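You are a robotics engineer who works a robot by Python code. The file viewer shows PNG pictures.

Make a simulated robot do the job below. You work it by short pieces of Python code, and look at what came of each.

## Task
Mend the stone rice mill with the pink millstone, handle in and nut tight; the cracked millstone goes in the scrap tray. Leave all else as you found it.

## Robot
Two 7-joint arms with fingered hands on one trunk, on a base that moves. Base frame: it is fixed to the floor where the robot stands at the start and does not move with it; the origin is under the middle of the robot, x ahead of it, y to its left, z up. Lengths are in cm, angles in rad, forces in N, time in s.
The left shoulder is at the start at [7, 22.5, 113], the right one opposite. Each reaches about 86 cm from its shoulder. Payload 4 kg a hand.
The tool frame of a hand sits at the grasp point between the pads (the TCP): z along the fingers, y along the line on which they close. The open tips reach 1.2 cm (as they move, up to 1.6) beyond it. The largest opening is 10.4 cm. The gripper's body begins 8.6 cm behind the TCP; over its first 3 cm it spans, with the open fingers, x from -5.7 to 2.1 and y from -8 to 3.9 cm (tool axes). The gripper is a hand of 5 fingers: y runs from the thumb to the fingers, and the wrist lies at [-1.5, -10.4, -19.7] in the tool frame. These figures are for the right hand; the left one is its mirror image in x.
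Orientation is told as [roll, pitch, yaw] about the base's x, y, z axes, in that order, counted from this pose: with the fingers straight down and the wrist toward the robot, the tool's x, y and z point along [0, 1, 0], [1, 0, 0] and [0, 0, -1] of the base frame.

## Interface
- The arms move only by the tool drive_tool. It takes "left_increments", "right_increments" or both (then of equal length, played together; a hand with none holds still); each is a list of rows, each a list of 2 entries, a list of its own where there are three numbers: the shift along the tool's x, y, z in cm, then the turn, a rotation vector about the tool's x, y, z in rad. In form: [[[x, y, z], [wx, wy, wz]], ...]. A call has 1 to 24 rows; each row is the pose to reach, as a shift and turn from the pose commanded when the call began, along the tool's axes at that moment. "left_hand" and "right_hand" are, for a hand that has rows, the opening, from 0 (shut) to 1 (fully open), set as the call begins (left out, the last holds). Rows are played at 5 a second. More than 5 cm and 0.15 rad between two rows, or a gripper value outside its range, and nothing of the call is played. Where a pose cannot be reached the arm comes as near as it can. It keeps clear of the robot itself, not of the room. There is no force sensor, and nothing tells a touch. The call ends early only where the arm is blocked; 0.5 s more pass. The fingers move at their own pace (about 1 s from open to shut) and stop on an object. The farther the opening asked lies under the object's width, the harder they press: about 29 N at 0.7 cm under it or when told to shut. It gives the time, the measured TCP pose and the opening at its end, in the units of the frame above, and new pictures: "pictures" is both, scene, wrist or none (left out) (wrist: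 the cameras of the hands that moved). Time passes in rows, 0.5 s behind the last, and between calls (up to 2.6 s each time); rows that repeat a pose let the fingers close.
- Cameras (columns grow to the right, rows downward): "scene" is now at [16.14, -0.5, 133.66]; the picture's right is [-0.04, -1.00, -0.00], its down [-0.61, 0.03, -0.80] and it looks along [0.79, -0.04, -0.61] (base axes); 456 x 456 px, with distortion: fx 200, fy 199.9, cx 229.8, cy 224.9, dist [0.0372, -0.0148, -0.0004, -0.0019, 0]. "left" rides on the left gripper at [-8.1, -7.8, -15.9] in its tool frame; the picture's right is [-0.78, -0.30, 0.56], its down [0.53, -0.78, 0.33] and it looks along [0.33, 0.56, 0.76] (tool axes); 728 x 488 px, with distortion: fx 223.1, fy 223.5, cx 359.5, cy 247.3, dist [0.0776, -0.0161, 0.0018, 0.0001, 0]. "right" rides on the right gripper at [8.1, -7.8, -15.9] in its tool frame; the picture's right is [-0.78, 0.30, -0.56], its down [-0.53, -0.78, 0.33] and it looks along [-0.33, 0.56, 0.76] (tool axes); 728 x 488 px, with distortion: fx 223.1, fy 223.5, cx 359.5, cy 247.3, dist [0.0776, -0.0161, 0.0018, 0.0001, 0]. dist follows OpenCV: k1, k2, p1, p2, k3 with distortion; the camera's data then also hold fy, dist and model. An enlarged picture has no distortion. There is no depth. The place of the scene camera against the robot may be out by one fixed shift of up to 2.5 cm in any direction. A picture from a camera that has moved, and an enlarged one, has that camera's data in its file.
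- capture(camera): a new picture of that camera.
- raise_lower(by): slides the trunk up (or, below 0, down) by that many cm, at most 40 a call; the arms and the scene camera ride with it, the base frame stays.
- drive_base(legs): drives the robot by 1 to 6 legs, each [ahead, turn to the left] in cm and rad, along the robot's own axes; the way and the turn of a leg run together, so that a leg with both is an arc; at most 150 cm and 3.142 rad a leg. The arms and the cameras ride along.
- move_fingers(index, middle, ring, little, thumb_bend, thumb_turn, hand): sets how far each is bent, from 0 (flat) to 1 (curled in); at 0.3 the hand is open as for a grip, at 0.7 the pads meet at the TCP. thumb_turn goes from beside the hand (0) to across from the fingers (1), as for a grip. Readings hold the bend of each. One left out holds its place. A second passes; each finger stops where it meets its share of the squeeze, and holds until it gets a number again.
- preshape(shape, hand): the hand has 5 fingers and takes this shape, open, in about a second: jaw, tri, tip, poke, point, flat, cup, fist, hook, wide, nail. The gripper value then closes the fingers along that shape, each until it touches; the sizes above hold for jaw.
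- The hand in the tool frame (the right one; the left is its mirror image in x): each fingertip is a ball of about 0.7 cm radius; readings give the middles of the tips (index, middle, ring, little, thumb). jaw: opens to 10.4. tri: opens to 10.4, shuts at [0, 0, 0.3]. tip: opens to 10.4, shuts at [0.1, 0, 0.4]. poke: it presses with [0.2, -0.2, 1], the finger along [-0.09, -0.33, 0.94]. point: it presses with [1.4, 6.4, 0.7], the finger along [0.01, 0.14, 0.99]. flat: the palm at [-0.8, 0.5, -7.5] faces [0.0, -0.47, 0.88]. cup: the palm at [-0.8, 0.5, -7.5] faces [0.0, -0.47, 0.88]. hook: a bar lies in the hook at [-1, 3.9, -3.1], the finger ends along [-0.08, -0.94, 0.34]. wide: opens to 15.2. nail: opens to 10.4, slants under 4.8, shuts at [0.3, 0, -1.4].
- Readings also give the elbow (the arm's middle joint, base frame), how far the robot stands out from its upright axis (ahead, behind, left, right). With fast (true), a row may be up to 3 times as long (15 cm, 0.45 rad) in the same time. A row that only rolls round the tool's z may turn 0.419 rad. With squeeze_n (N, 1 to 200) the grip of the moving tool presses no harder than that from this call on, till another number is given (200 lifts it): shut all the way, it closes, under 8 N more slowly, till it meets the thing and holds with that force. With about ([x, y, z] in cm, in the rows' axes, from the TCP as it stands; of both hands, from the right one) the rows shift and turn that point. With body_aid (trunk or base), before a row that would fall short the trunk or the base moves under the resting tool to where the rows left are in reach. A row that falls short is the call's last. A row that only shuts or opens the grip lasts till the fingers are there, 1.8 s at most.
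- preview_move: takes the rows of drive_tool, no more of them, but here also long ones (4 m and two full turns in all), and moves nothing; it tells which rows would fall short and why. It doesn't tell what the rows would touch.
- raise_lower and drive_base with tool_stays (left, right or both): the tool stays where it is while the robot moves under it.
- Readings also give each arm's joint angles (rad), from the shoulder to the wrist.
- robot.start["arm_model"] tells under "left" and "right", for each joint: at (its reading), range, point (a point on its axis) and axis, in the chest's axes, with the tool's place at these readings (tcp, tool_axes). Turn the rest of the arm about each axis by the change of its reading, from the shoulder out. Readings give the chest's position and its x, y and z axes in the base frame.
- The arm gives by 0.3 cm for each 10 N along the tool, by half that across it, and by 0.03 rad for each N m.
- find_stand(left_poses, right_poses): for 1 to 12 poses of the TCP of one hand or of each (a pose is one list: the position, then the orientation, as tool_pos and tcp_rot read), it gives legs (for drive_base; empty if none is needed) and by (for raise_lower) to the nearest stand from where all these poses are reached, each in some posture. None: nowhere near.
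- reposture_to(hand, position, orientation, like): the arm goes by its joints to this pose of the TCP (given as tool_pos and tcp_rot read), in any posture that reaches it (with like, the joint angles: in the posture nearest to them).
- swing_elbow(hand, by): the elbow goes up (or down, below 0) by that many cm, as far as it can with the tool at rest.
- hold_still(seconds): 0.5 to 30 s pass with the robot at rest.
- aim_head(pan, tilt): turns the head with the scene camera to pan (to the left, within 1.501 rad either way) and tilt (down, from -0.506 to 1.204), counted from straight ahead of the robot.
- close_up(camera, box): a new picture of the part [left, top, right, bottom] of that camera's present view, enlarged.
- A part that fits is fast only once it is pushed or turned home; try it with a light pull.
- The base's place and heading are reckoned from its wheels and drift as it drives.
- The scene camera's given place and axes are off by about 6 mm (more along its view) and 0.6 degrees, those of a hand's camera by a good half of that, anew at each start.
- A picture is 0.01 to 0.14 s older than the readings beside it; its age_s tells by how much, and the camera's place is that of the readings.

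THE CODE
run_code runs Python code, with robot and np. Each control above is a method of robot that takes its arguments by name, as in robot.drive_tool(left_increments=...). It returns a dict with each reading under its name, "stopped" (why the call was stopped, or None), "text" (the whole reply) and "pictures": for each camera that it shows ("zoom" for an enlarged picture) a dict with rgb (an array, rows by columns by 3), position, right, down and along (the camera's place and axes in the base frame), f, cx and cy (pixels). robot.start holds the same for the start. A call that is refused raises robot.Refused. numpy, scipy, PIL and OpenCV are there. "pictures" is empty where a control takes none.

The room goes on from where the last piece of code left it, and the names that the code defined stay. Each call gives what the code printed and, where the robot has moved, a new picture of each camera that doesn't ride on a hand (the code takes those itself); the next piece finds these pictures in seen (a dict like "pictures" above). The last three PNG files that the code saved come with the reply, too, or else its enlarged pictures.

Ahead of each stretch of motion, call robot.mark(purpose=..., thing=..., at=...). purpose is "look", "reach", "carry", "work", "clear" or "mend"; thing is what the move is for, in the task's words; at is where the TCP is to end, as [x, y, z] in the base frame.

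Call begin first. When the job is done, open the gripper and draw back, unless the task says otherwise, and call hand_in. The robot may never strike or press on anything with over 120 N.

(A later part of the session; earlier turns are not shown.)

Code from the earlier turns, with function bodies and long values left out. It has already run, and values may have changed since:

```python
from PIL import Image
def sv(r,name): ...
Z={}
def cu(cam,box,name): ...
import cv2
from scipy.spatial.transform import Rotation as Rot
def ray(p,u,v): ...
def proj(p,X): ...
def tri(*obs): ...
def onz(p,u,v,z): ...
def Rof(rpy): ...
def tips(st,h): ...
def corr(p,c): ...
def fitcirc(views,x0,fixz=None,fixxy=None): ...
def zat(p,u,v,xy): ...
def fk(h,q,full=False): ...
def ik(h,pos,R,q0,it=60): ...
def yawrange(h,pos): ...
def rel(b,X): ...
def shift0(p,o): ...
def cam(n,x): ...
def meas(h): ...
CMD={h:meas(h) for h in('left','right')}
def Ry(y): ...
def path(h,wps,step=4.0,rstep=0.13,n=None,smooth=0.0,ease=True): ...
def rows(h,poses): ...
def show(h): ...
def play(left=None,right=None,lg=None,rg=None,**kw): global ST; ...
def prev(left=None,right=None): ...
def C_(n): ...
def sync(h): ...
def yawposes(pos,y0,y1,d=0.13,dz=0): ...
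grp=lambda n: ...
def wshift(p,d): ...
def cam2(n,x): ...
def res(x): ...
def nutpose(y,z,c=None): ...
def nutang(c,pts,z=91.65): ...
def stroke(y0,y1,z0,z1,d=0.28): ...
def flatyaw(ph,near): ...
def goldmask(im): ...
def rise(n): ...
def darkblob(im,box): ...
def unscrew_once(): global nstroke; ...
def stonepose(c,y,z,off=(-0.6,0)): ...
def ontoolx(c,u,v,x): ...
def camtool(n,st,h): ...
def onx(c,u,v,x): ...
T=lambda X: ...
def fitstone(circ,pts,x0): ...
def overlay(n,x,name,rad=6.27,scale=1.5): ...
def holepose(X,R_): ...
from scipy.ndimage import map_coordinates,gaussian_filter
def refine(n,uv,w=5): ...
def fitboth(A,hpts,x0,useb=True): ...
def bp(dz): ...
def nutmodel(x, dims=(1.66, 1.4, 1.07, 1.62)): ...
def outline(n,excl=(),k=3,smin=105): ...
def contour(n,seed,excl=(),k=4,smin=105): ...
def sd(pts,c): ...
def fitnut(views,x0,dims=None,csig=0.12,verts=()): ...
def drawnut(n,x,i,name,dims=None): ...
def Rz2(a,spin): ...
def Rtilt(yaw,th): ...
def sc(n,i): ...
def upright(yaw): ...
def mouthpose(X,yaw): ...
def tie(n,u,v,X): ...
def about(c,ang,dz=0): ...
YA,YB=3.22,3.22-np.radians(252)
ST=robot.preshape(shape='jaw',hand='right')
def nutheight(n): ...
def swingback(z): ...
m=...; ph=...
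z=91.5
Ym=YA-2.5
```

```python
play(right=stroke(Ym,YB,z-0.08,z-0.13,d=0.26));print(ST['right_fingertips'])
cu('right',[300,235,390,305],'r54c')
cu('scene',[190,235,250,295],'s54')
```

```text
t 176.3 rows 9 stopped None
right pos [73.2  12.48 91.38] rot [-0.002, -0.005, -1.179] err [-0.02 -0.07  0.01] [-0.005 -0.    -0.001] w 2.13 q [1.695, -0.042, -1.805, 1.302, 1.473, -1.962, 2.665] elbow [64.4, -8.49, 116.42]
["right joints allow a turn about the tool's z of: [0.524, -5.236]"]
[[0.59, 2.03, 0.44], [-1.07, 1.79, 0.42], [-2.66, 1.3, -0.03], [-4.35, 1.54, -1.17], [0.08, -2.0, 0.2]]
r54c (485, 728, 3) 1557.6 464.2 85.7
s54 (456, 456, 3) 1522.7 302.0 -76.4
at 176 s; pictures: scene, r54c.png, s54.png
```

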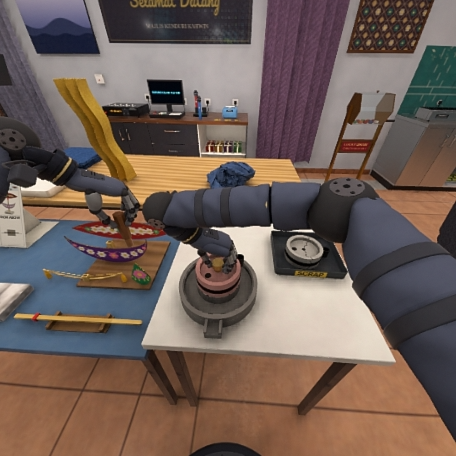

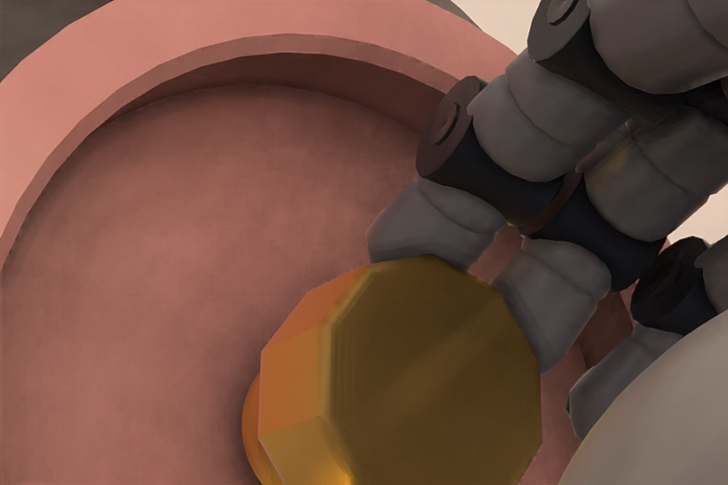

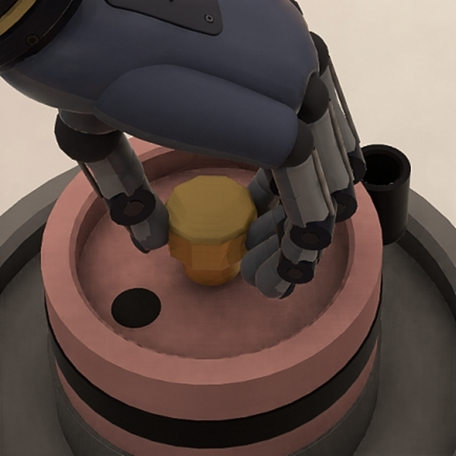

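```python
z=91.4
Yc=YB+np.radians(216)+0.05
play(right=[nutpose(YB,z+0.05)]+stroke(YB,Yc,z+0.05,z,d=0.38),rg=0.5)
play(right=[nutpose(Yc,z)]*2,rg=0.0);print(ST['right_fingertips'])
cu('right',[300,235,390,305],'r55a')
y=Yc
f0=np.array(ST['right_fingertips'])
for k in range(4):
    play(right=stroke(y,y-0.75,z,z,d=0.25));y-=0.75
    f=np.array(ST['right_fingertips']);print(f.tolist())
    if np.abs(f[[0,1,4],0]-f0[[0,1,4],0]).max()>0.3: print('resists');break
cu('right',[300,235,390,305],'r55b')
cu('left',[402,118,466,182],'l55')
```

```text
t 180.7 rows 13 stopped None
right pos [73.17 12.61 91.55] rot [0.003, -0.004, 2.644] err [-0.05  0.06  0.15] [-0.001  0.005  0.002] w 5.21 q [1.513, 0.218, -1.51, 1.061, 2.147, -1.6, -1.58] elbow [65.79, -16.89, 110.79]
["right joints allow a turn about the tool's z of: [4.363, -1.396]"]
t 182.4 rows 2 stopped None
right pos [73.18 12.6  91.55] rot [0.003, -0.004, 2.644] err [-0.04  0.05  0.15] [-0.001  0.005  0.002] w 2.39 q [1.511, 0.218, -1.508, 1.059, 2.147, -1.602, -1.58] elbow [66.04, -17.14, 110.92]
["right joints allow a turn about the tool's z of: [4.363, -1.396]"]
[[0.7, 1.86, 0.37], [-1.13, 1.78, 0.42], [-2.71, 1.24, -0.01], [-4.34, 1.4, -1.19], [-0.01, -2.26, 0.34]]
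r55a (485, 728, 3) 1557.6 464.2 85.7
t 183.6 rows 4 stopped None
right pos [73.19 12.63 91.53] rot [0.01, -0.003, 1.894] err [-0.03  0.08  0.13] [-0.     0.01   0.002] w 1.88 q [1.543, 0.466, -1.581, 1.471, 2.005, -1.065, -0.808] elbow [65.16, -25.17, 111.91]
["right joints allow a turn about the tool's z of: [3.665, -2.094]"]
[[0.87, 1.76, 0.42], [-1.13, 1.78, 0.42], [-2.71, 1.11, 0.01], [-4.4, 1.35, -1.22], [-0.09, -2.03, 0.19]]
t 184.9 rows 4 stopped None
right pos [73.15 12.59 91.46] rot [0.007, -0.003, 1.142] err [-0.07  0.04  0.06] [0.006 0.005 0.   ] w 1.88 q [1.758, 0.536, -1.848, 1.805, 1.433, -0.747, 0.431] elbow [64.17, -27.68, 117.29]
["right joints allow a turn about the tool's z of: [3.142, -2.967]"]
[[0.68, 1.91, 0.5], [-1.17, 1.8, 0.44], [-2.71, 1.11, 0.01], [-4.4, 1.35, -1.22], [0.06, -2.14, 0.26]]
t 186.1 rows 4 stopped None
right pos [73.08 12.81 91.47] rot [0.003, 0.001, 0.402] err [-0.14  0.26  0.07] [0.002 0.002 0.01 ] w 1.81 q [1.782, 0.393, -1.859, 1.902, 1.025, -1.183, 1.491] elbow [65.23, -22.81, 118.74]
["right joints allow a turn about the tool's z of: [2.094, -3.665]"]
[[0.67, 1.77, 0.48], [-1.15, 1.96, 0.38], [-2.71, 1.11, 0.01], [-4.4, 1.35, -1.22], [-0.66, -2.03, 0.23]]
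resists
r55b (485, 728, 3) 1557.6 464.2 85.7
l55 (485, 728, 3) 1740.3 -204.7 984.4
at 186 s; pictures: scene, r55a.png, r55b.png, l55.png
```

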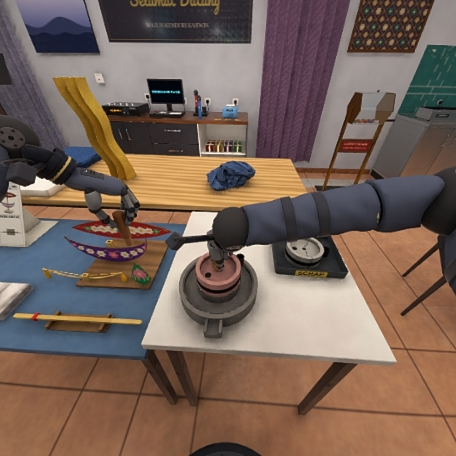

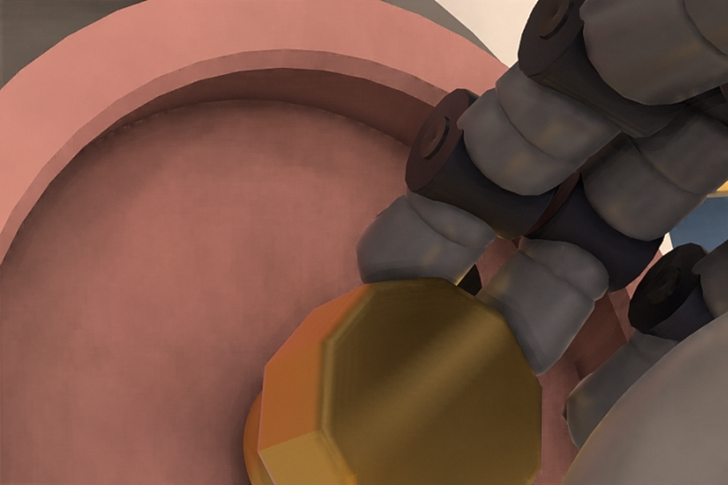

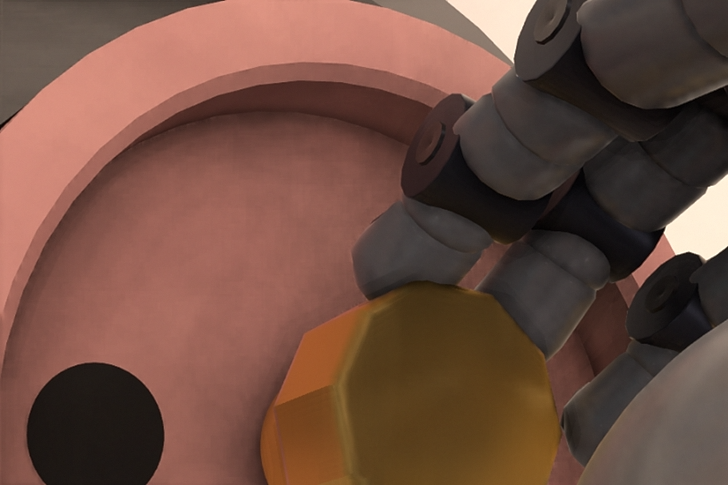

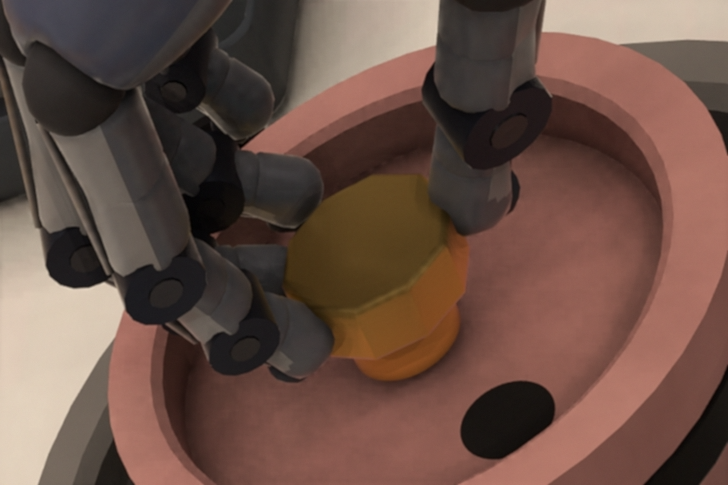

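```python
play(right=[nutpose(y-d,z) for d in (0.1,0.22,0.34,0.45)]);y-=0.45
print(ST['right_fingertips'])
cu('right',[300,235,390,305],'r56b')
cu('left',[402,118,466,182],'l56')
```

```text
t 187.3 rows 4 stopped None
right pos [73.09 13.16 91.47] rot [0.001, -0.003, -0.032] err [-0.13  0.61  0.07] [ 0.001 -0.003  0.026] w 1.81 q [1.778, 0.253, -1.845, 1.822, 1.077, -1.473, 1.88] elbow [65.49, -18.18, 118.85]
["right joints allow a turn about the tool's z of: [1.92, -4.189]"]
[[0.83, 1.49, 0.39], [-1.01, 2.06, 0.44], [-2.71, 1.11, 0.01], [-4.4, 1.35, -1.22], [-0.7, -1.97, 0.21]]
r56b (485, 728, 3) 1557.6 464.2 85.7
l56 (485, 728, 3) 1740.3 -204.7 984.4
at 187 s; pictures: scene, r56b.png, l56.png
```

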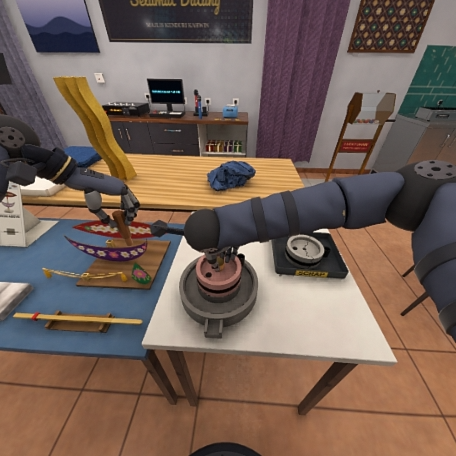

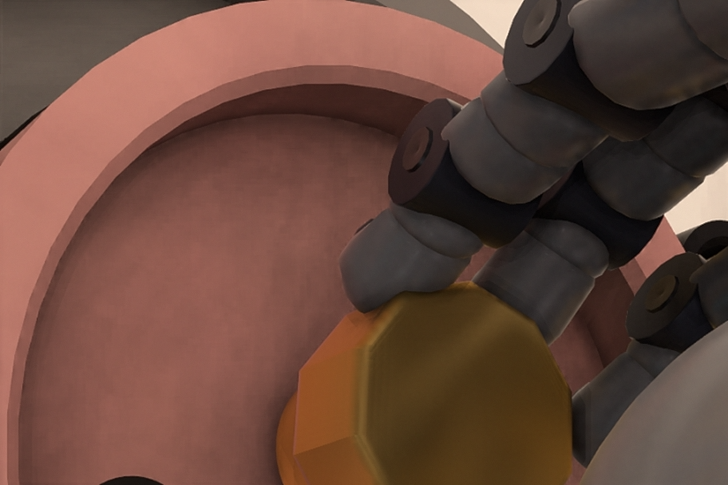

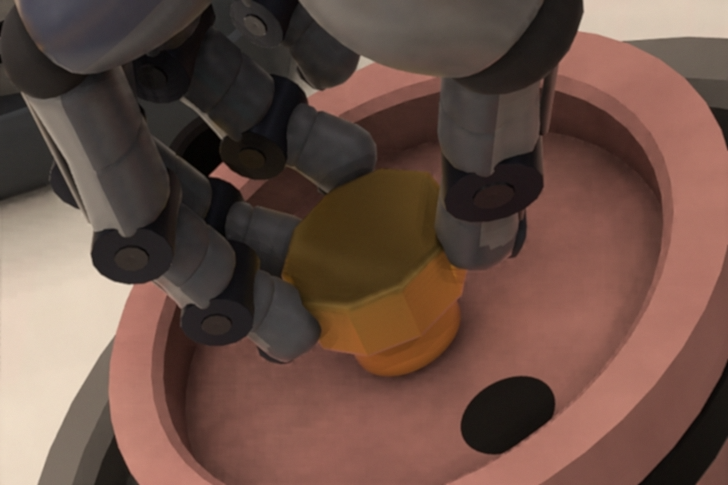

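```python
for n,pts in [('r55a',[(366,283),(450,279),(515,325),(541,385),(322,430),(326,340)]),('r55b',[(367,306),(425,281),(496,295),(548,355),(562,430),(340,385)]),('r56b',[(362,348),(400,294),(472,281),(535,322),(573,398),(357,435)])]:
    m,a,ph=nutang(C_(n),pts,91.6);print(n,m,a,ph)
for n,pts in [('l55',[(372,176),(416,175),(445,207),(408,287),(360,311),(312,308),(287,283),(291,243),(322,203)]),('l56',[(377,170),(420,172),(400,285),(350,306),(305,300),(283,270),(296,225),(332,190)])]:
    m,a,ph=nutang(C_(n),pts,91.6);print(n,m,a,ph)
```

```text
r55a [73.276 12.685] [-150.463  164.239  124.752   95.739  -79.193 -117.038] -11.386026837896257
r55b [73.259 12.557] [ 93.916  60.32   21.    -16.419 -50.668 131.569] -14.049451481641801
r56b [73.262 12.507] [ 89.862  57.17   16.461 -21.772 -60.516 126.779] 16.711048146987064
l55 [73.258 12.513] [ -85.134 -118.619 -161.664  130.575   96.99    58.928   23.221  -12.573  -47.948] -12.863787740451349
l56 [73.286 12.559] [ -89.63  -123.819  125.984   90.861   53.327   15.446  -23.042  -56.678] 17.081581689890307
at 187 s; pictures: none, as the robot has not moved
```

```python
robot.mark(purpose='clear',thing='nut',at=[68,-20,100])
p0,R_=CMD['right']
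hold=[nutpose(y+0.04,z),nutpose(y+0.08,z)]
ps=path('right',[nutpose(y+0.1,96),([71.5,4,99],Ry(0.25)),([68,-20,100],Ry(0.7))],step=4.2,smooth=0.8)
play(right=hold+ps,rg=0.6)
cu('scene',[200,240,260,300],'s57')
cu('left',[385,115,475,195],'l57')
r=robot.capture(camera='right');sv(r,'w')
```

```text
t 190.4 rows 13 stopped None
right pos [ 68.27 -20.12 100.16] rot [0.001, 0.0, 0.7] err [ 0.27 -0.12  0.16] [0.001 0.001 0.   ] w 6.21 q [1.96, 1.588, -1.696, 2.272, 1.604, -1.141, 0.223] elbow [40.89, -50.45, 113.0]
["right joints allow a turn about the tool's z of: [2.618, -3.316]"]
s57 (456, 456, 3) 1522.7 226.3 -114.3
l57 (485, 728, 3) 1388.8 -65.2 804.1
right {'position': array([ 57.05, -18.96, 115.84]), 'right': array([ 0.727, -0.406,  0.554]), 'down': array([-0.25 , -0.908, -0.336]), 'along': array([ 0.639,  0.106, -0.762]), 'f': 223.1, 'cx': 359.5, 'cy': 247.3, 'fy': 223.5, 'dist': array([ 0.078, -0.016,  0.002,  0.   ,  0.   ]), 'model': 'radial', 'age_s': 0.036} (488, 728, 3)
at 190 s; pictures: scene, s57.png, l57.png, w_right.png
```

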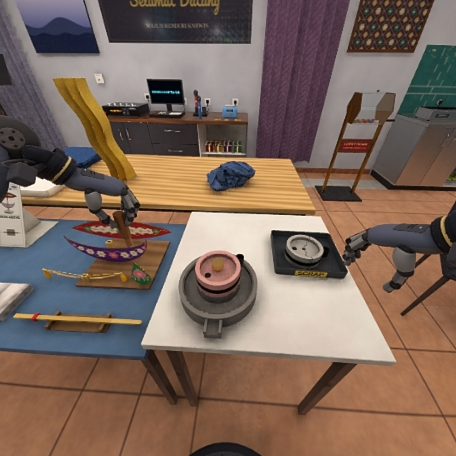

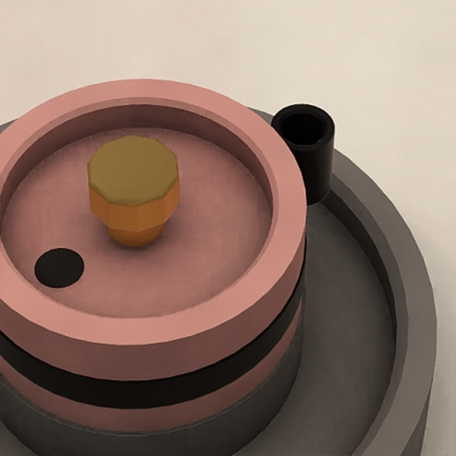

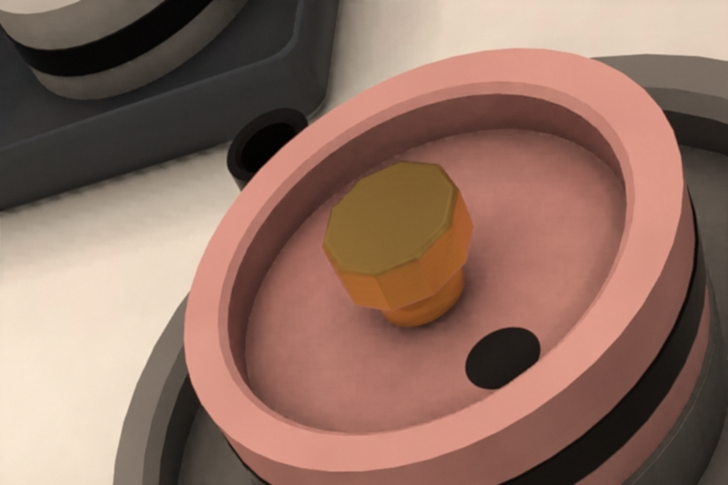

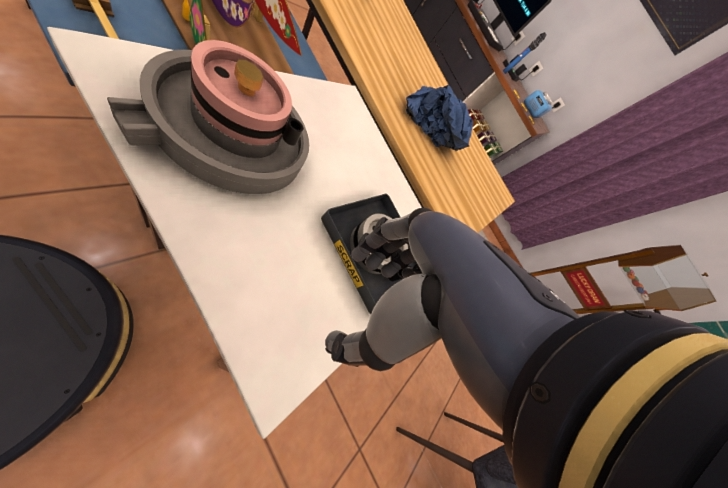

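```python
cu('right',[225,50,325,150],'r57')
cu('left',[290,200,440,350],'l57h')
cu('scene',[85,185,160,260],'s57h')
show('left');print(ST['left_fingertips'])
```

```text
r57 (485, 728, 3) 1145.1 782.4 968.2
l57h (485, 728, 3) 732.6 346.3 154.5
s57h (456, 456, 3) 1224.5 874.9 242.4
left pos [ 71.9   35.72 103.28] rot [-0.005, -0.001, -0.899] err [-0.1  -0.28  0.28] [-0.004  0.003  0.001] w 1.97 q [1.211, 0.789, -0.681, 1.567, 1.578, -1.602, -0.433] elbow [41.71, 52.46, 105.97]
[[-0.6, 1.47, 0.29], [1.08, 1.75, 0.33], [2.83, 1.18, -0.01], [4.22, 1.43, -1.19], [0.01, -1.58, 0.19]]
at 190 s; pictures: r57.png, l57h.png, s57h.png
```

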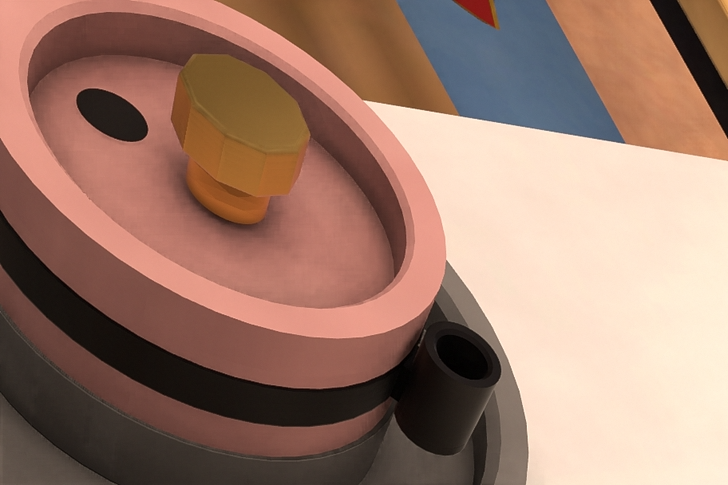

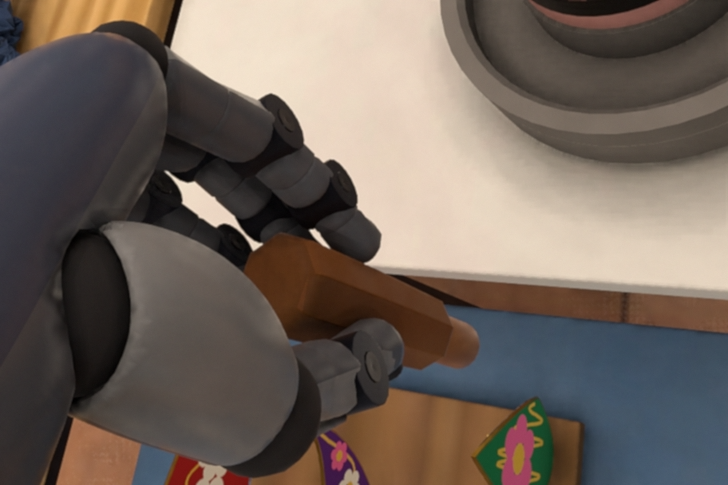

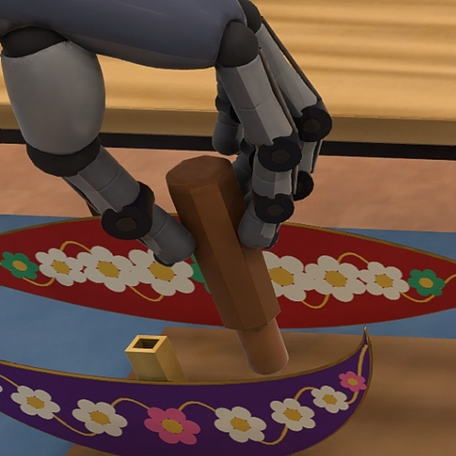

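```python
SK,e=tri((C_('r57'),463,354),(C_('s57'),303,127),(C_('l57'),269,145));print('socket',SK,e)
print('nut top',tri((C_('r57'),246,103),(C_('s57'),134,170),(C_('l57'),392,218)),'feed',tri((C_('r57'),112.5,115),(C_('s57'),59.5,268),(C_('l57'),503,358)))
p,R=meas('left');T=lambda X:R.T@(X-p)
Tp,e=tri((C_('l57h'),277,283),(C_('s57h'),199,172));print('top',T(Tp),e)
x,e=fitcirc([(C_('l57h'),[(467,321),(477,333),(479,348),(470,363),(455,367)]),(C_('s57h'),[(252,367),(263,374),(278,372),(288,359)])],[p[0],p[1],p[2]-7.4,0.85]);print('peg',T(x[:3]),x[3],e)
peg_t=T(x[:3]);ax_t=peg_t-T(Tp);ax_t/=np.linalg.norm(ax_t);print(ax_t)
def hpose(X,yaw):
    v=np.cross(ax_t,[0,0,1.]);R_=Ry(yaw)@Rot.from_rotvec(v/np.linalg.norm(v)*np.arccos(ax_t[2])).as_matrix();return (np.array(X,float)-R_@peg_t,R_)
sync('left')
ps=path('left',[hpose([SK[0]-0.7,SK[1]+4,94.8],-0.45),hpose([SK[0],SK[1],93],-0.4),hpose([SK[0],SK[1],90.6],-0.4)],step=4.0,smooth=0.7);print(len(ps))
prev(left=ps+[hpose([SK[0],SK[1],86],-0.4)])
```

```text
socket [78.449  6.955 89.215] [0.048 0.116 0.134]
nut top (array([73.171, 12.495, 91.609]), array([0.058, 0.096, 0.141])) feed (array([70.861, 14.816, 88.58 ]), array([0.048, 0.089, 0.095]))
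top [ 0.457  0.132 -2.285] [0.102 0.102]
peg [ 0.489 -0.033  7.709] 0.7845314965984052 0.09371091085931849
[ 0.003 -0.017  1.   ]
10
every row is in reach
left fingertips at the last pose, as now bent (base frame): [[79.5, 5.6, 93.3], [80.5, 7.0, 93.3], [80.6, 8.8, 93.6], [81.4, 10.1, 94.8], [77.0, 7.3, 93.4]]
at 190 s; pictures: scene
```

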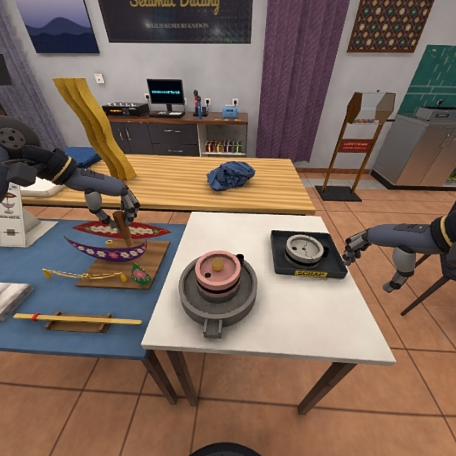

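```python
robot.mark(purpose='carry',thing='handle',at=list(map(float,hpose([SK[0],SK[1],86.5],-0.4)[0])))
play(left=ps);print(ST['left_fingertips'])
cu('right',[270,70,350,150],'r58')
cu('scene',[218,222,268,272],'s58')
cu('left',[335,255,435,335],'l58')
```

```text
t 192.8 rows 10 stopped None
left pos [78.53  6.68 98.24] rot [0.002, -0.014, -0.399] err [ 0.349  0.116 -0.07 ] [0.006 0.    0.001] w 1.95 q [1.299, 0.178, -1.061, 1.588, 0.888, -1.48, 0.595] elbow [53.85, 35.72, 104.86]
["left joints allow a turn about the tool's z of: [1.92, -1.92]"]
[[-0.6, 1.47, 0.29], [1.08, 1.75, 0.33], [2.83, 1.18, -0.01], [4.22, 1.43, -1.19], [0.01, -1.58, 0.19]]
r58 (485, 728, 3) 1429.7 673.5 1094.6
s58 (456, 456, 3) 1825.7 107.3 26.4
l58 (485, 728, 3) 1375.3 208.8 -47.0
at 193 s; pictures: scene, r58.png, s58.png, l58.png
```

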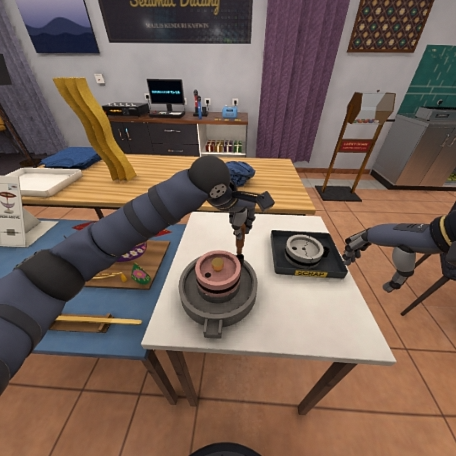

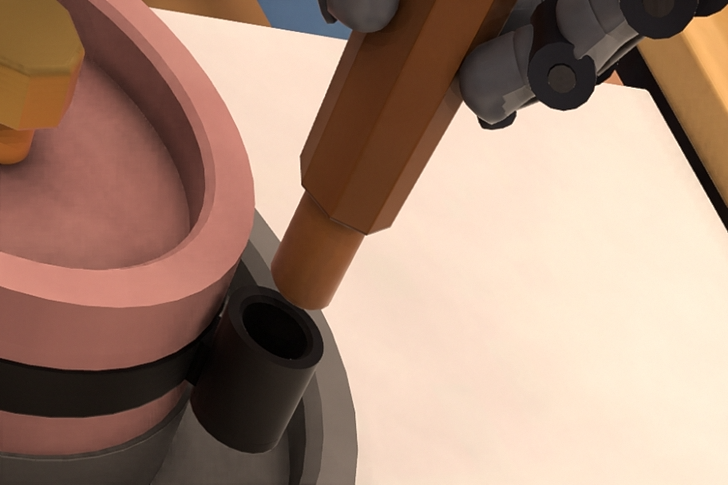

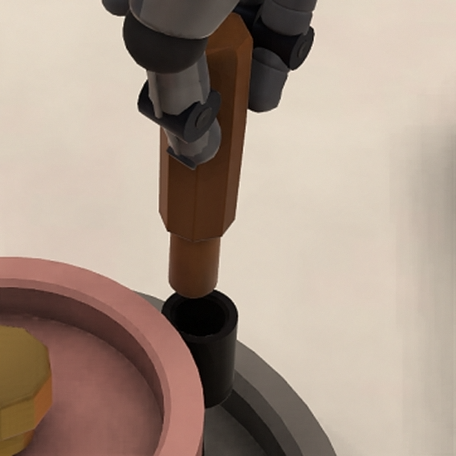

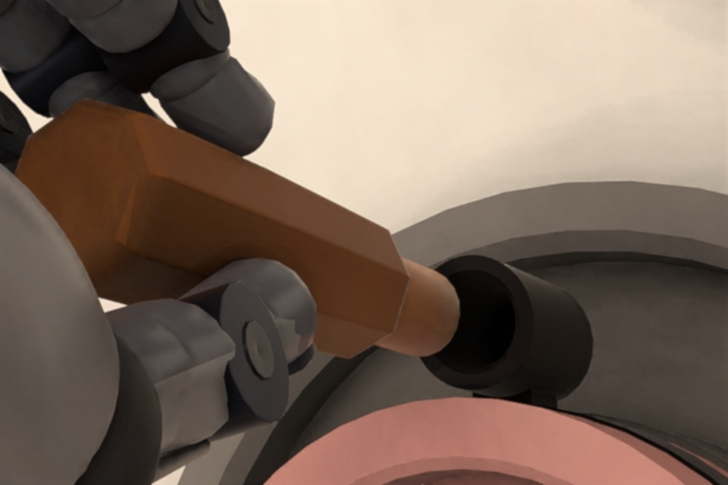

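```python
SK,e=tri((C_('r58'),277,327),(C_('s58'),200,317),(C_('l58'),475,322));print(SK,e)
ns=[tie('r58',277,327,SK),tie('s58',200,317,SK),tie('l58',475,322,SK)]
cs=[C_(n) for n in ns]
x,e=fitcirc([(cs[0],refine('r58',[(272,268),(278,287),(292,303),(310,309),(326,305)],2)),(cs[1],refine('s58',[(169,280),(178,294),(194,298),(210,293),(217,281)],2)),(cs[2],refine('l58',[(446,277),(457,295),(458,322),(445,346),(425,356)],2))],[SK[0],SK[1],90.6,0.85]);print('peg',x,x[:3]-SK,e)
PE=x[:3]
def planeN(c,l1,l2):
    ns_=[]
    for (a,b) in (l1,l2):
        n=np.cross(ray(c,*a)[1],ray(c,*b)[1]);ns_.append(n/np.linalg.norm(n))
    n=ns_[0]+ns_[1];return n/np.linalg.norm(n)
N=[planeN(cs[0],refine('r58',[(349,38),(303,150)],3),refine('r58',[(457,105),(393,224)],3)),planeN(cs[1],refine('s58',[(160,150),(160,208)],3),refine('s58',[(246,125),(237,215)],3))]
d=np.cross(N[0],N[1]);d/=d[2];print('axis',d)
print(tri((cs[2],80,185),(cs[1],226,33))[0]-PE)
```

```text
[78.476  6.962 89.17 ] [0.134 0.046 0.091]
peg [78.904  7.296 90.275  0.758] [0.429 0.335 1.106] 0.09698728993630001
axis [ 0.009 -0.011  1.   ]
[-0.531 -0.552 10.814]
at 193 s; pictures: none, as the robot has not moved
```

```python
N2=[planeN(cs[0],refine('r58',[(300,200),(276,252)],3),refine('r58',[(359,243),(333,296)],3)),planeN(cs[1],refine('s58',[(170,242),(169,274)],3),refine('s58',[(220,243),(218,276)],3))]
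N3=[planeN(cs[0],refine('r58',[(222,315),(193,392)],3),refine('r58',[(316,368),(283,433)],3)),]
for NN,zz in((N,93.5),(N2,91.3)):
    A_=np.array([n[:2] for n in NN]);b_=np.array([n@c['position']-n[2]*zz for n,c in zip(NN,cs)]);print(np.linalg.solve(A_,b_)-SK[:2])
print(N3[0]@(np.array([SK[0],SK[1],87.5])-cs[0]['position']))
p,R=meas('left');print(R.T@(PE-p), 'pred',p+R@peg_t-SK)
```

```text
[0.398 0.298]
[0.362 0.325]
-0.019042092169137492
[ 0.698 -0.006  7.967] pred [0.319 0.154 1.363]
at 193 s; pictures: none, as the robot has not moved
```

```python
p0,R_=CMD['left']
play(left=[(p0+[-0.39,-0.32,-0.35],R_),(p0+[-0.39,-0.32,-0.8],R_)])
cu('right',[270,70,350,150],'r59')
cu('scene',[218,222,268,272],'s59')
cu('left',[335,255,435,335],'l59')
```

```text
t 193.7 rows 2 stopped None
left pos [78.07  6.29 97.47] rot [0.0, -0.014, -0.399] err [ 0.279  0.046 -0.04 ] [0.004 0.001 0.001] w 1.95 q [1.281, 0.178, -1.072, 1.609, 0.873, -1.478, 0.613] elbow [54.13, 35.96, 104.23]
["left joints allow a turn about the tool's z of: [1.92, -1.92]"]
r59 (485, 728, 3) 1429.7 673.5 1094.6
s59 (456, 456, 3) 1825.7 107.3 26.4
l59 (485, 728, 3) 1375.3 208.8 -47.0
at 194 s; pictures: scene, r59.png, s59.png, l59.png
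```

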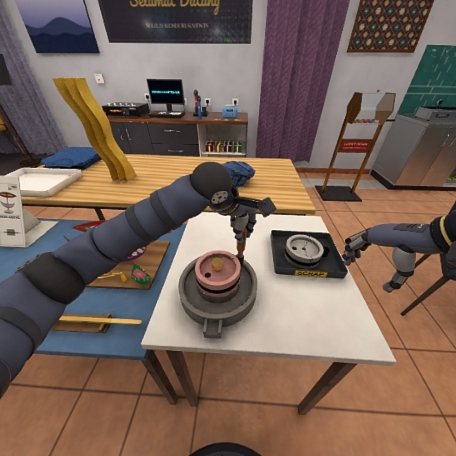

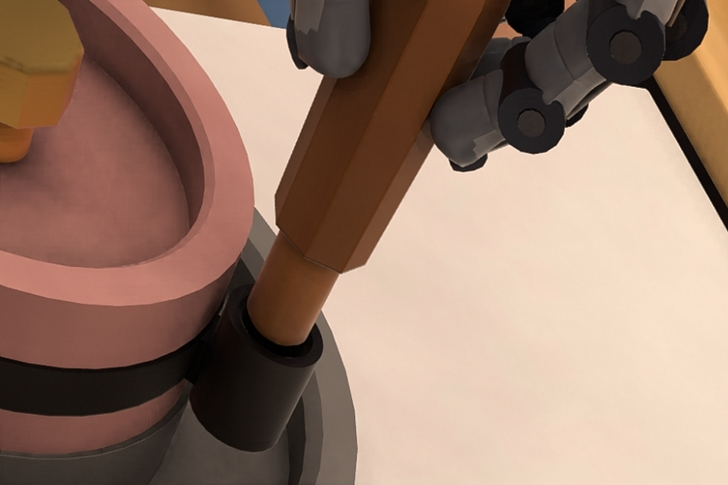

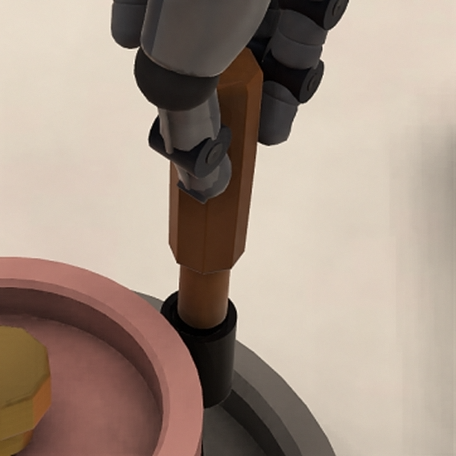

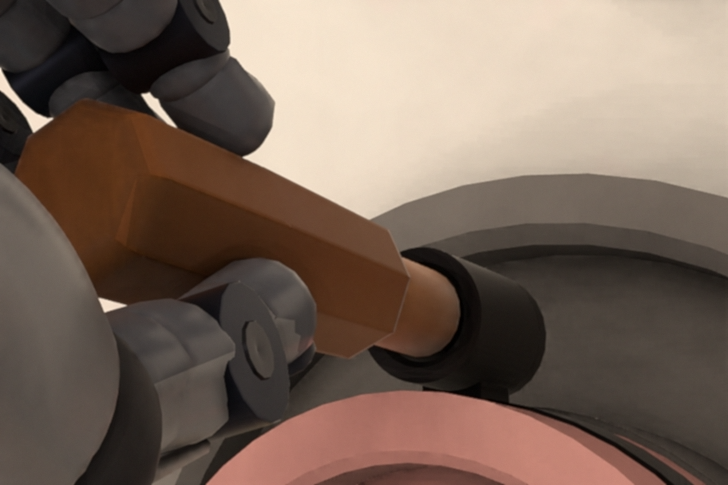

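```python
robot.mark(purpose='work',thing='handle',at=[78.1,6.3,94.6])
p0,R_=CMD['left'];pIN=p0.copy()
play(left=[(p0+[0,0.03,-d],R_) for d in (0.5,1.2,1.9,2.5,3.0,3.35)]);print(ST['left_fingertips'])
cu('right',[270,70,350,150],'r60')
cu('scene',[218,222,268,272],'s60')
cu('left',[335,255,435,335],'l60')
```

```text
t 195.3 rows 6 stopped None
left pos [78.1   6.44 94.39] rot [0.002, -0.019, -0.401] err [0.309 0.166 0.23 ] [ 0.004 -0.004 -0.001] w 1.96 q [1.225, 0.194, -1.098, 1.618, 0.826, -1.428, 0.613] elbow [52.99, 36.4, 102.5]
["left joints allow a turn about the tool's z of: [1.92, -1.92]"]
[[-0.6, 1.47, 0.29], [1.08, 1.75, 0.33], [2.83, 1.18, -0.01], [4.22, 1.43, -1.19], [0.01, -1.58, 0.19]]
r60 (485, 728, 3) 1429.7 673.5 1094.6
s60 (456, 456, 3) 1825.7 107.3 26.4
l60 (485, 728, 3) 1375.3 208.8 -47.0
at 195 s; pictures: scene, r60.png, s60.png, l60.png
```

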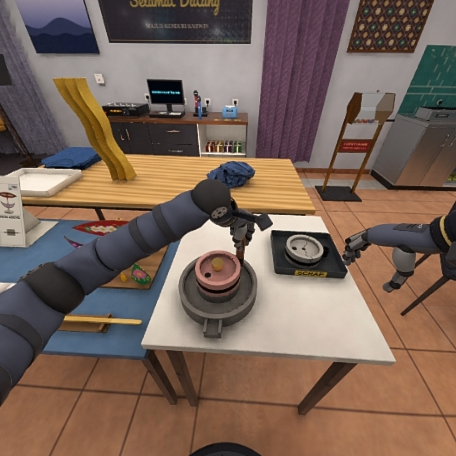

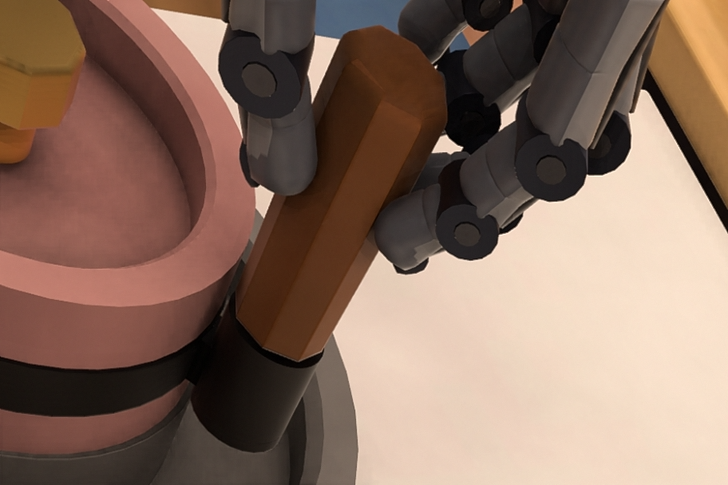

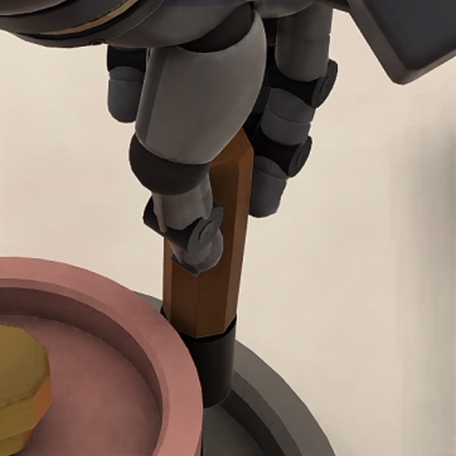

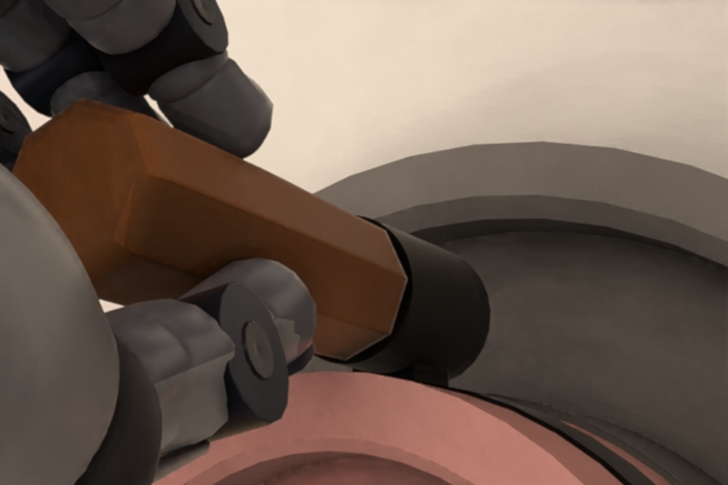

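```python
p0,R_=CMD['left']
play(left=[(p0+[0,0,-d],R_) for d in (0.25,0.45,0.45)]);print(ST['left_fingertips'])
cu('right',[270,70,350,150],'r61')
play(left=[(p0+[0,0,d],R_) for d in (0.1,0.4,0.55)]);print(ST['left_fingertips'])
cu('right',[270,70,350,150],'r62')
Image.fromarray(np.hstack([Z[n]['rgb'][260:470,170:380] for n in ['r60','r61','r62']])).resize((1260,420),Image.BICUBIC).save('cmp.png')
```

```text
t 196.0 rows 3 stopped None
left pos [78.01  6.43 94.45] rot [0.003, -0.024, -0.402] err [0.219 0.156 0.74 ] [ 0.003 -0.009 -0.002] w 1.89 q [1.22, 0.197, -1.098, 1.623, 0.822, -1.422, 0.613] elbow [53.01, 36.31, 102.69]
["left joints allow a turn about the tool's z of: [1.92, -2.094]"]
[[-0.48, 1.35, 0.25], [0.97, 1.85, 0.34], [2.83, 1.18, -0.01], [4.22, 1.43, -1.19], [-0.05, -1.45, 0.17]]
r61 (485, 728, 3) 1429.7 673.5 1094.6
t 197.1 rows 3 stopped None
left pos [78.02  6.55 94.55] rot [0.001, -0.014, -0.401] err [ 0.229  0.276 -0.16 ] [ 0.005  0.001 -0.001] w 1.85 q [1.229, 0.194, -1.093, 1.618, 0.833, -1.435, 0.611] elbow [53.12, 36.25, 102.98]
["left joints allow a turn about the tool's z of: [1.92, -1.92]"]
[[-0.55, 1.42, 0.33], [1.12, 1.72, 0.33], [2.83, 1.18, -0.01], [4.22, 1.43, -1.19], [0.02, -1.62, 0.2]]
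r62 (485, 728, 3) 1429.7 673.5 1094.6
at 197 s; pictures: scene, r61.png, r62.png, cmp.png
```

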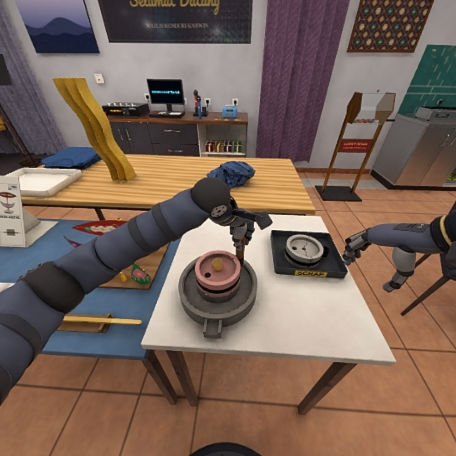

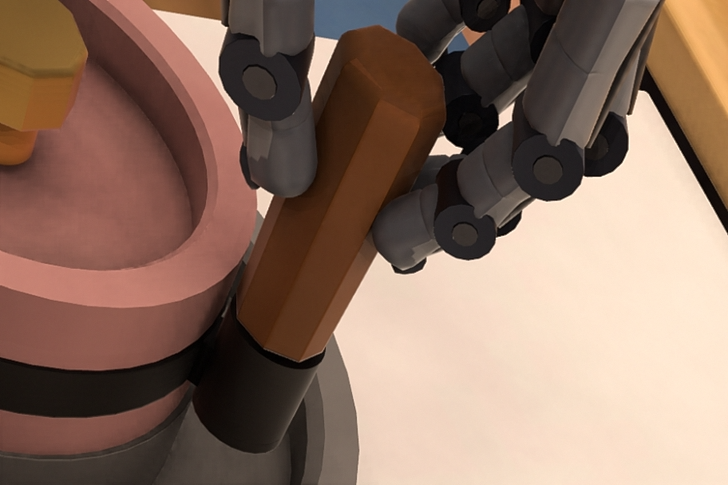

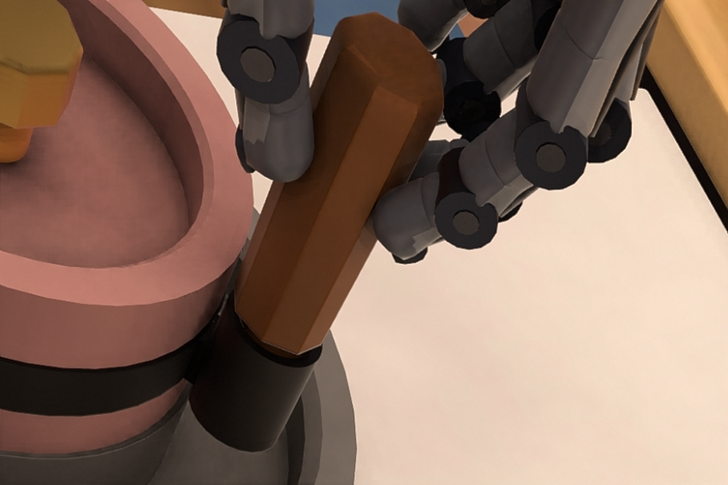

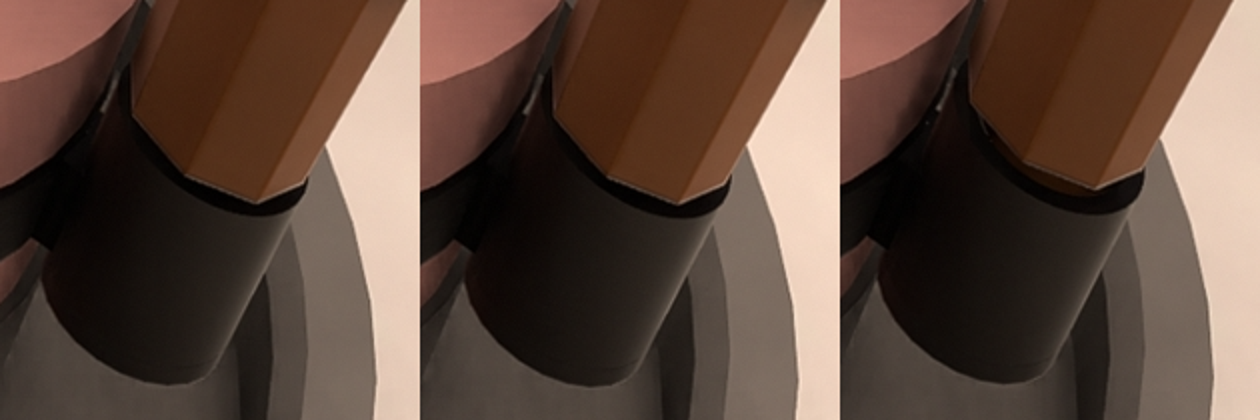

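```python
p1,R_=CMD['left']
play(left=[(p1+[0,0,0.3],R_)]);print(ST['left_fingertips'])
cu('right',[270,70,350,150],'r63')
cu('scene',[218,222,268,272],'s63')
Image.fromarray(np.hstack([Z[n]['rgb'][260:470,170:380] for n in ['r60','r62','r63']])).resize((1260,420),Image.BICUBIC).save('cmp.png')
def shift(a,b,box,m=30):
    x0,y0,x1,y1=box;t=Z[a]['rgb'][y0:y1,x0:x1];s=Z[b]['rgb'][max(0,y0-m):y1+m,x0-m:x1+m]
    r=cv2.matchTemplate(s,t,cv2.TM_CCOEFF_NORMED);r2=cv2.resize(r,None,fx=8,fy=8,interpolation=cv2.INTER_CUBIC);l=np.array(cv2.minMaxLoc(r2)[3]);return (l+.5)/8-.5-[m,min(m,y0)]
for n in['r61','r62','r63']:
    print(n,'socket',shift('r60',n,(200,400,300,455)),'shoulder',shift('r60',n,(255,320,330,358)),'top',shift('r60',n,(350,40,430,120)),'thumb',shift('r60',n,(225,45,295,115)))
```

```text
t 197.6 rows 1 stopped None
left pos [78.09  6.49 94.74] rot [0.001, -0.014, -0.401] err [ 0.299  0.216 -0.27 ] [ 0.005  0.001 -0.001] w 1.87 q [1.23, 0.194, -1.093, 1.621, 0.834, -1.44, 0.613] elbow [53.49, 36.29, 102.95]
["left joints allow a turn about the tool's z of: [1.92, -1.92]"]
[[-0.57, 1.37, 0.28], [1.12, 1.72, 0.33], [2.83, 1.18, -0.01], [4.22, 1.43, -1.19], [0.02, -1.62, 0.2]]
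r63 (485, 728, 3) 1429.7 673.5 1094.6
s63 (456, 456, 3) 1825.7 107.3 26.4
r61 socket [1.438 0.812] shoulder [0.938 0.438] top [-1.438 -0.562] thumb [0.438 2.562]
r62 socket [-1.812 -0.562] shoulder [-0.812 -6.812] top [ -3.812 -13.562] thumb [ -2.562 -15.812]
r63 socket [-1.562 -0.812] shoulder [  0.438 -11.688] top [ -3.562 -22.312] thumb [ -2.688 -23.562]
at 198 s; pictures: scene, r63.png, s63.png, cmp.png
```

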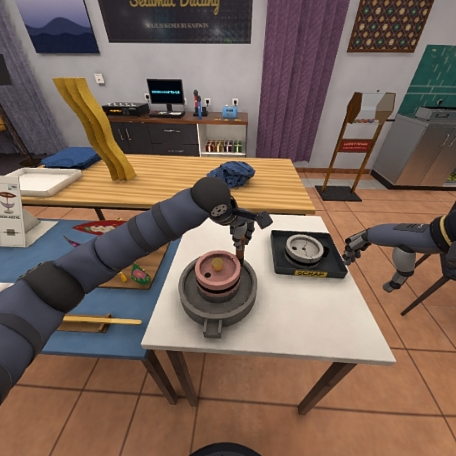

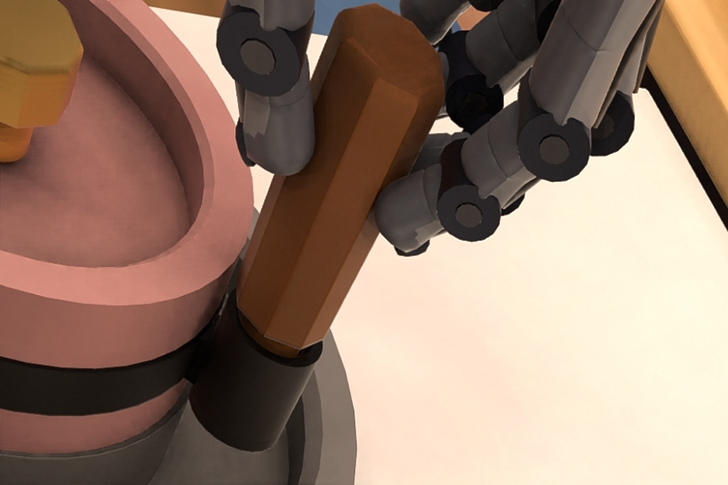

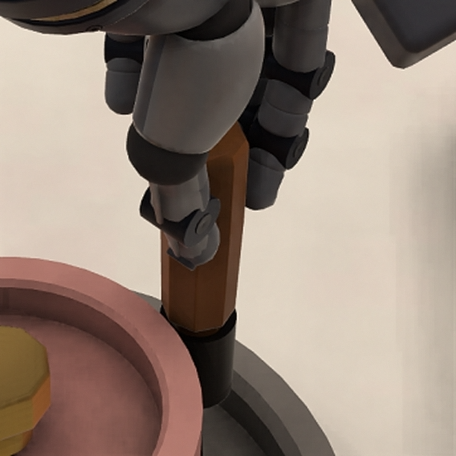

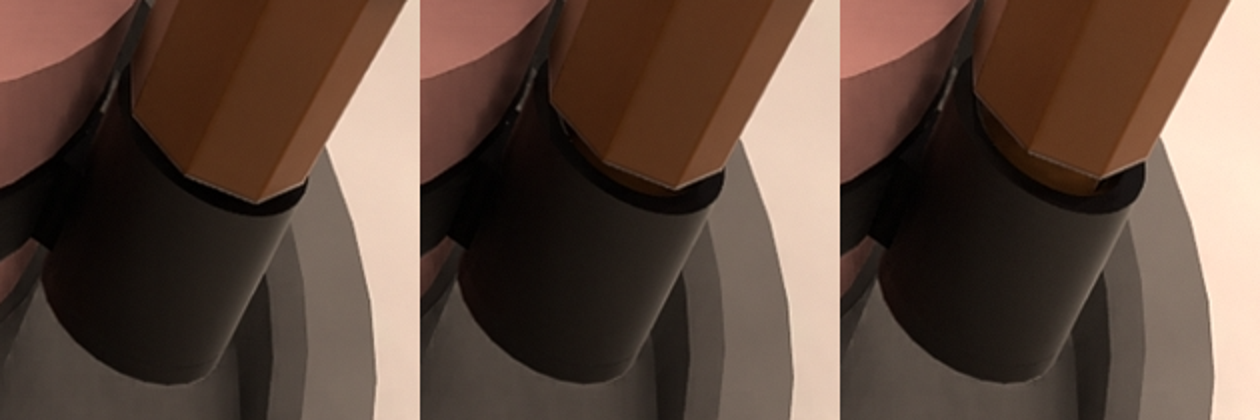

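```python
robot.mark(purpose='work',thing='handle',at=[78.1,6.3,94.4])
p1,R_=CMD['left']
q=np.array([pIN[0]+0.08,pIN[1]-0.03,0])
play(left=[(q+[0,0,zz],R_) for zz in (95.7,96.7,97.6,98.0)],lg=0.0,squeeze_n=28);print(ST['left_fingertips'])
cu('right',[270,70,350,150],'r64')
cu('scene',[218,222,268,272],'s64')
```

```text
t 198.8 rows 4 stopped None
left pos [77.95  6.34 97.96] rot [0.0, -0.014, -0.401] err [ 0.079  0.126 -0.04 ] [ 0.004  0.001 -0.001] w 1.79 q [1.283, 0.176, -1.058, 1.609, 0.874, -1.489, 0.606] elbow [53.81, 35.87, 104.44]
["left joints allow a turn about the tool's z of: [1.92, -1.92]"]
[[-0.57, 1.37, 0.28], [1.08, 1.79, 0.32], [2.82, 1.04, 0.01], [4.22, 1.24, -1.23], [0.02, -1.62, 0.2]]
r64 (485, 728, 3) 1429.7 673.5 1094.6
s64 (456, 456, 3) 1825.7 107.3 26.4
at 199 s; pictures: scene, r64.png, s64.png
```

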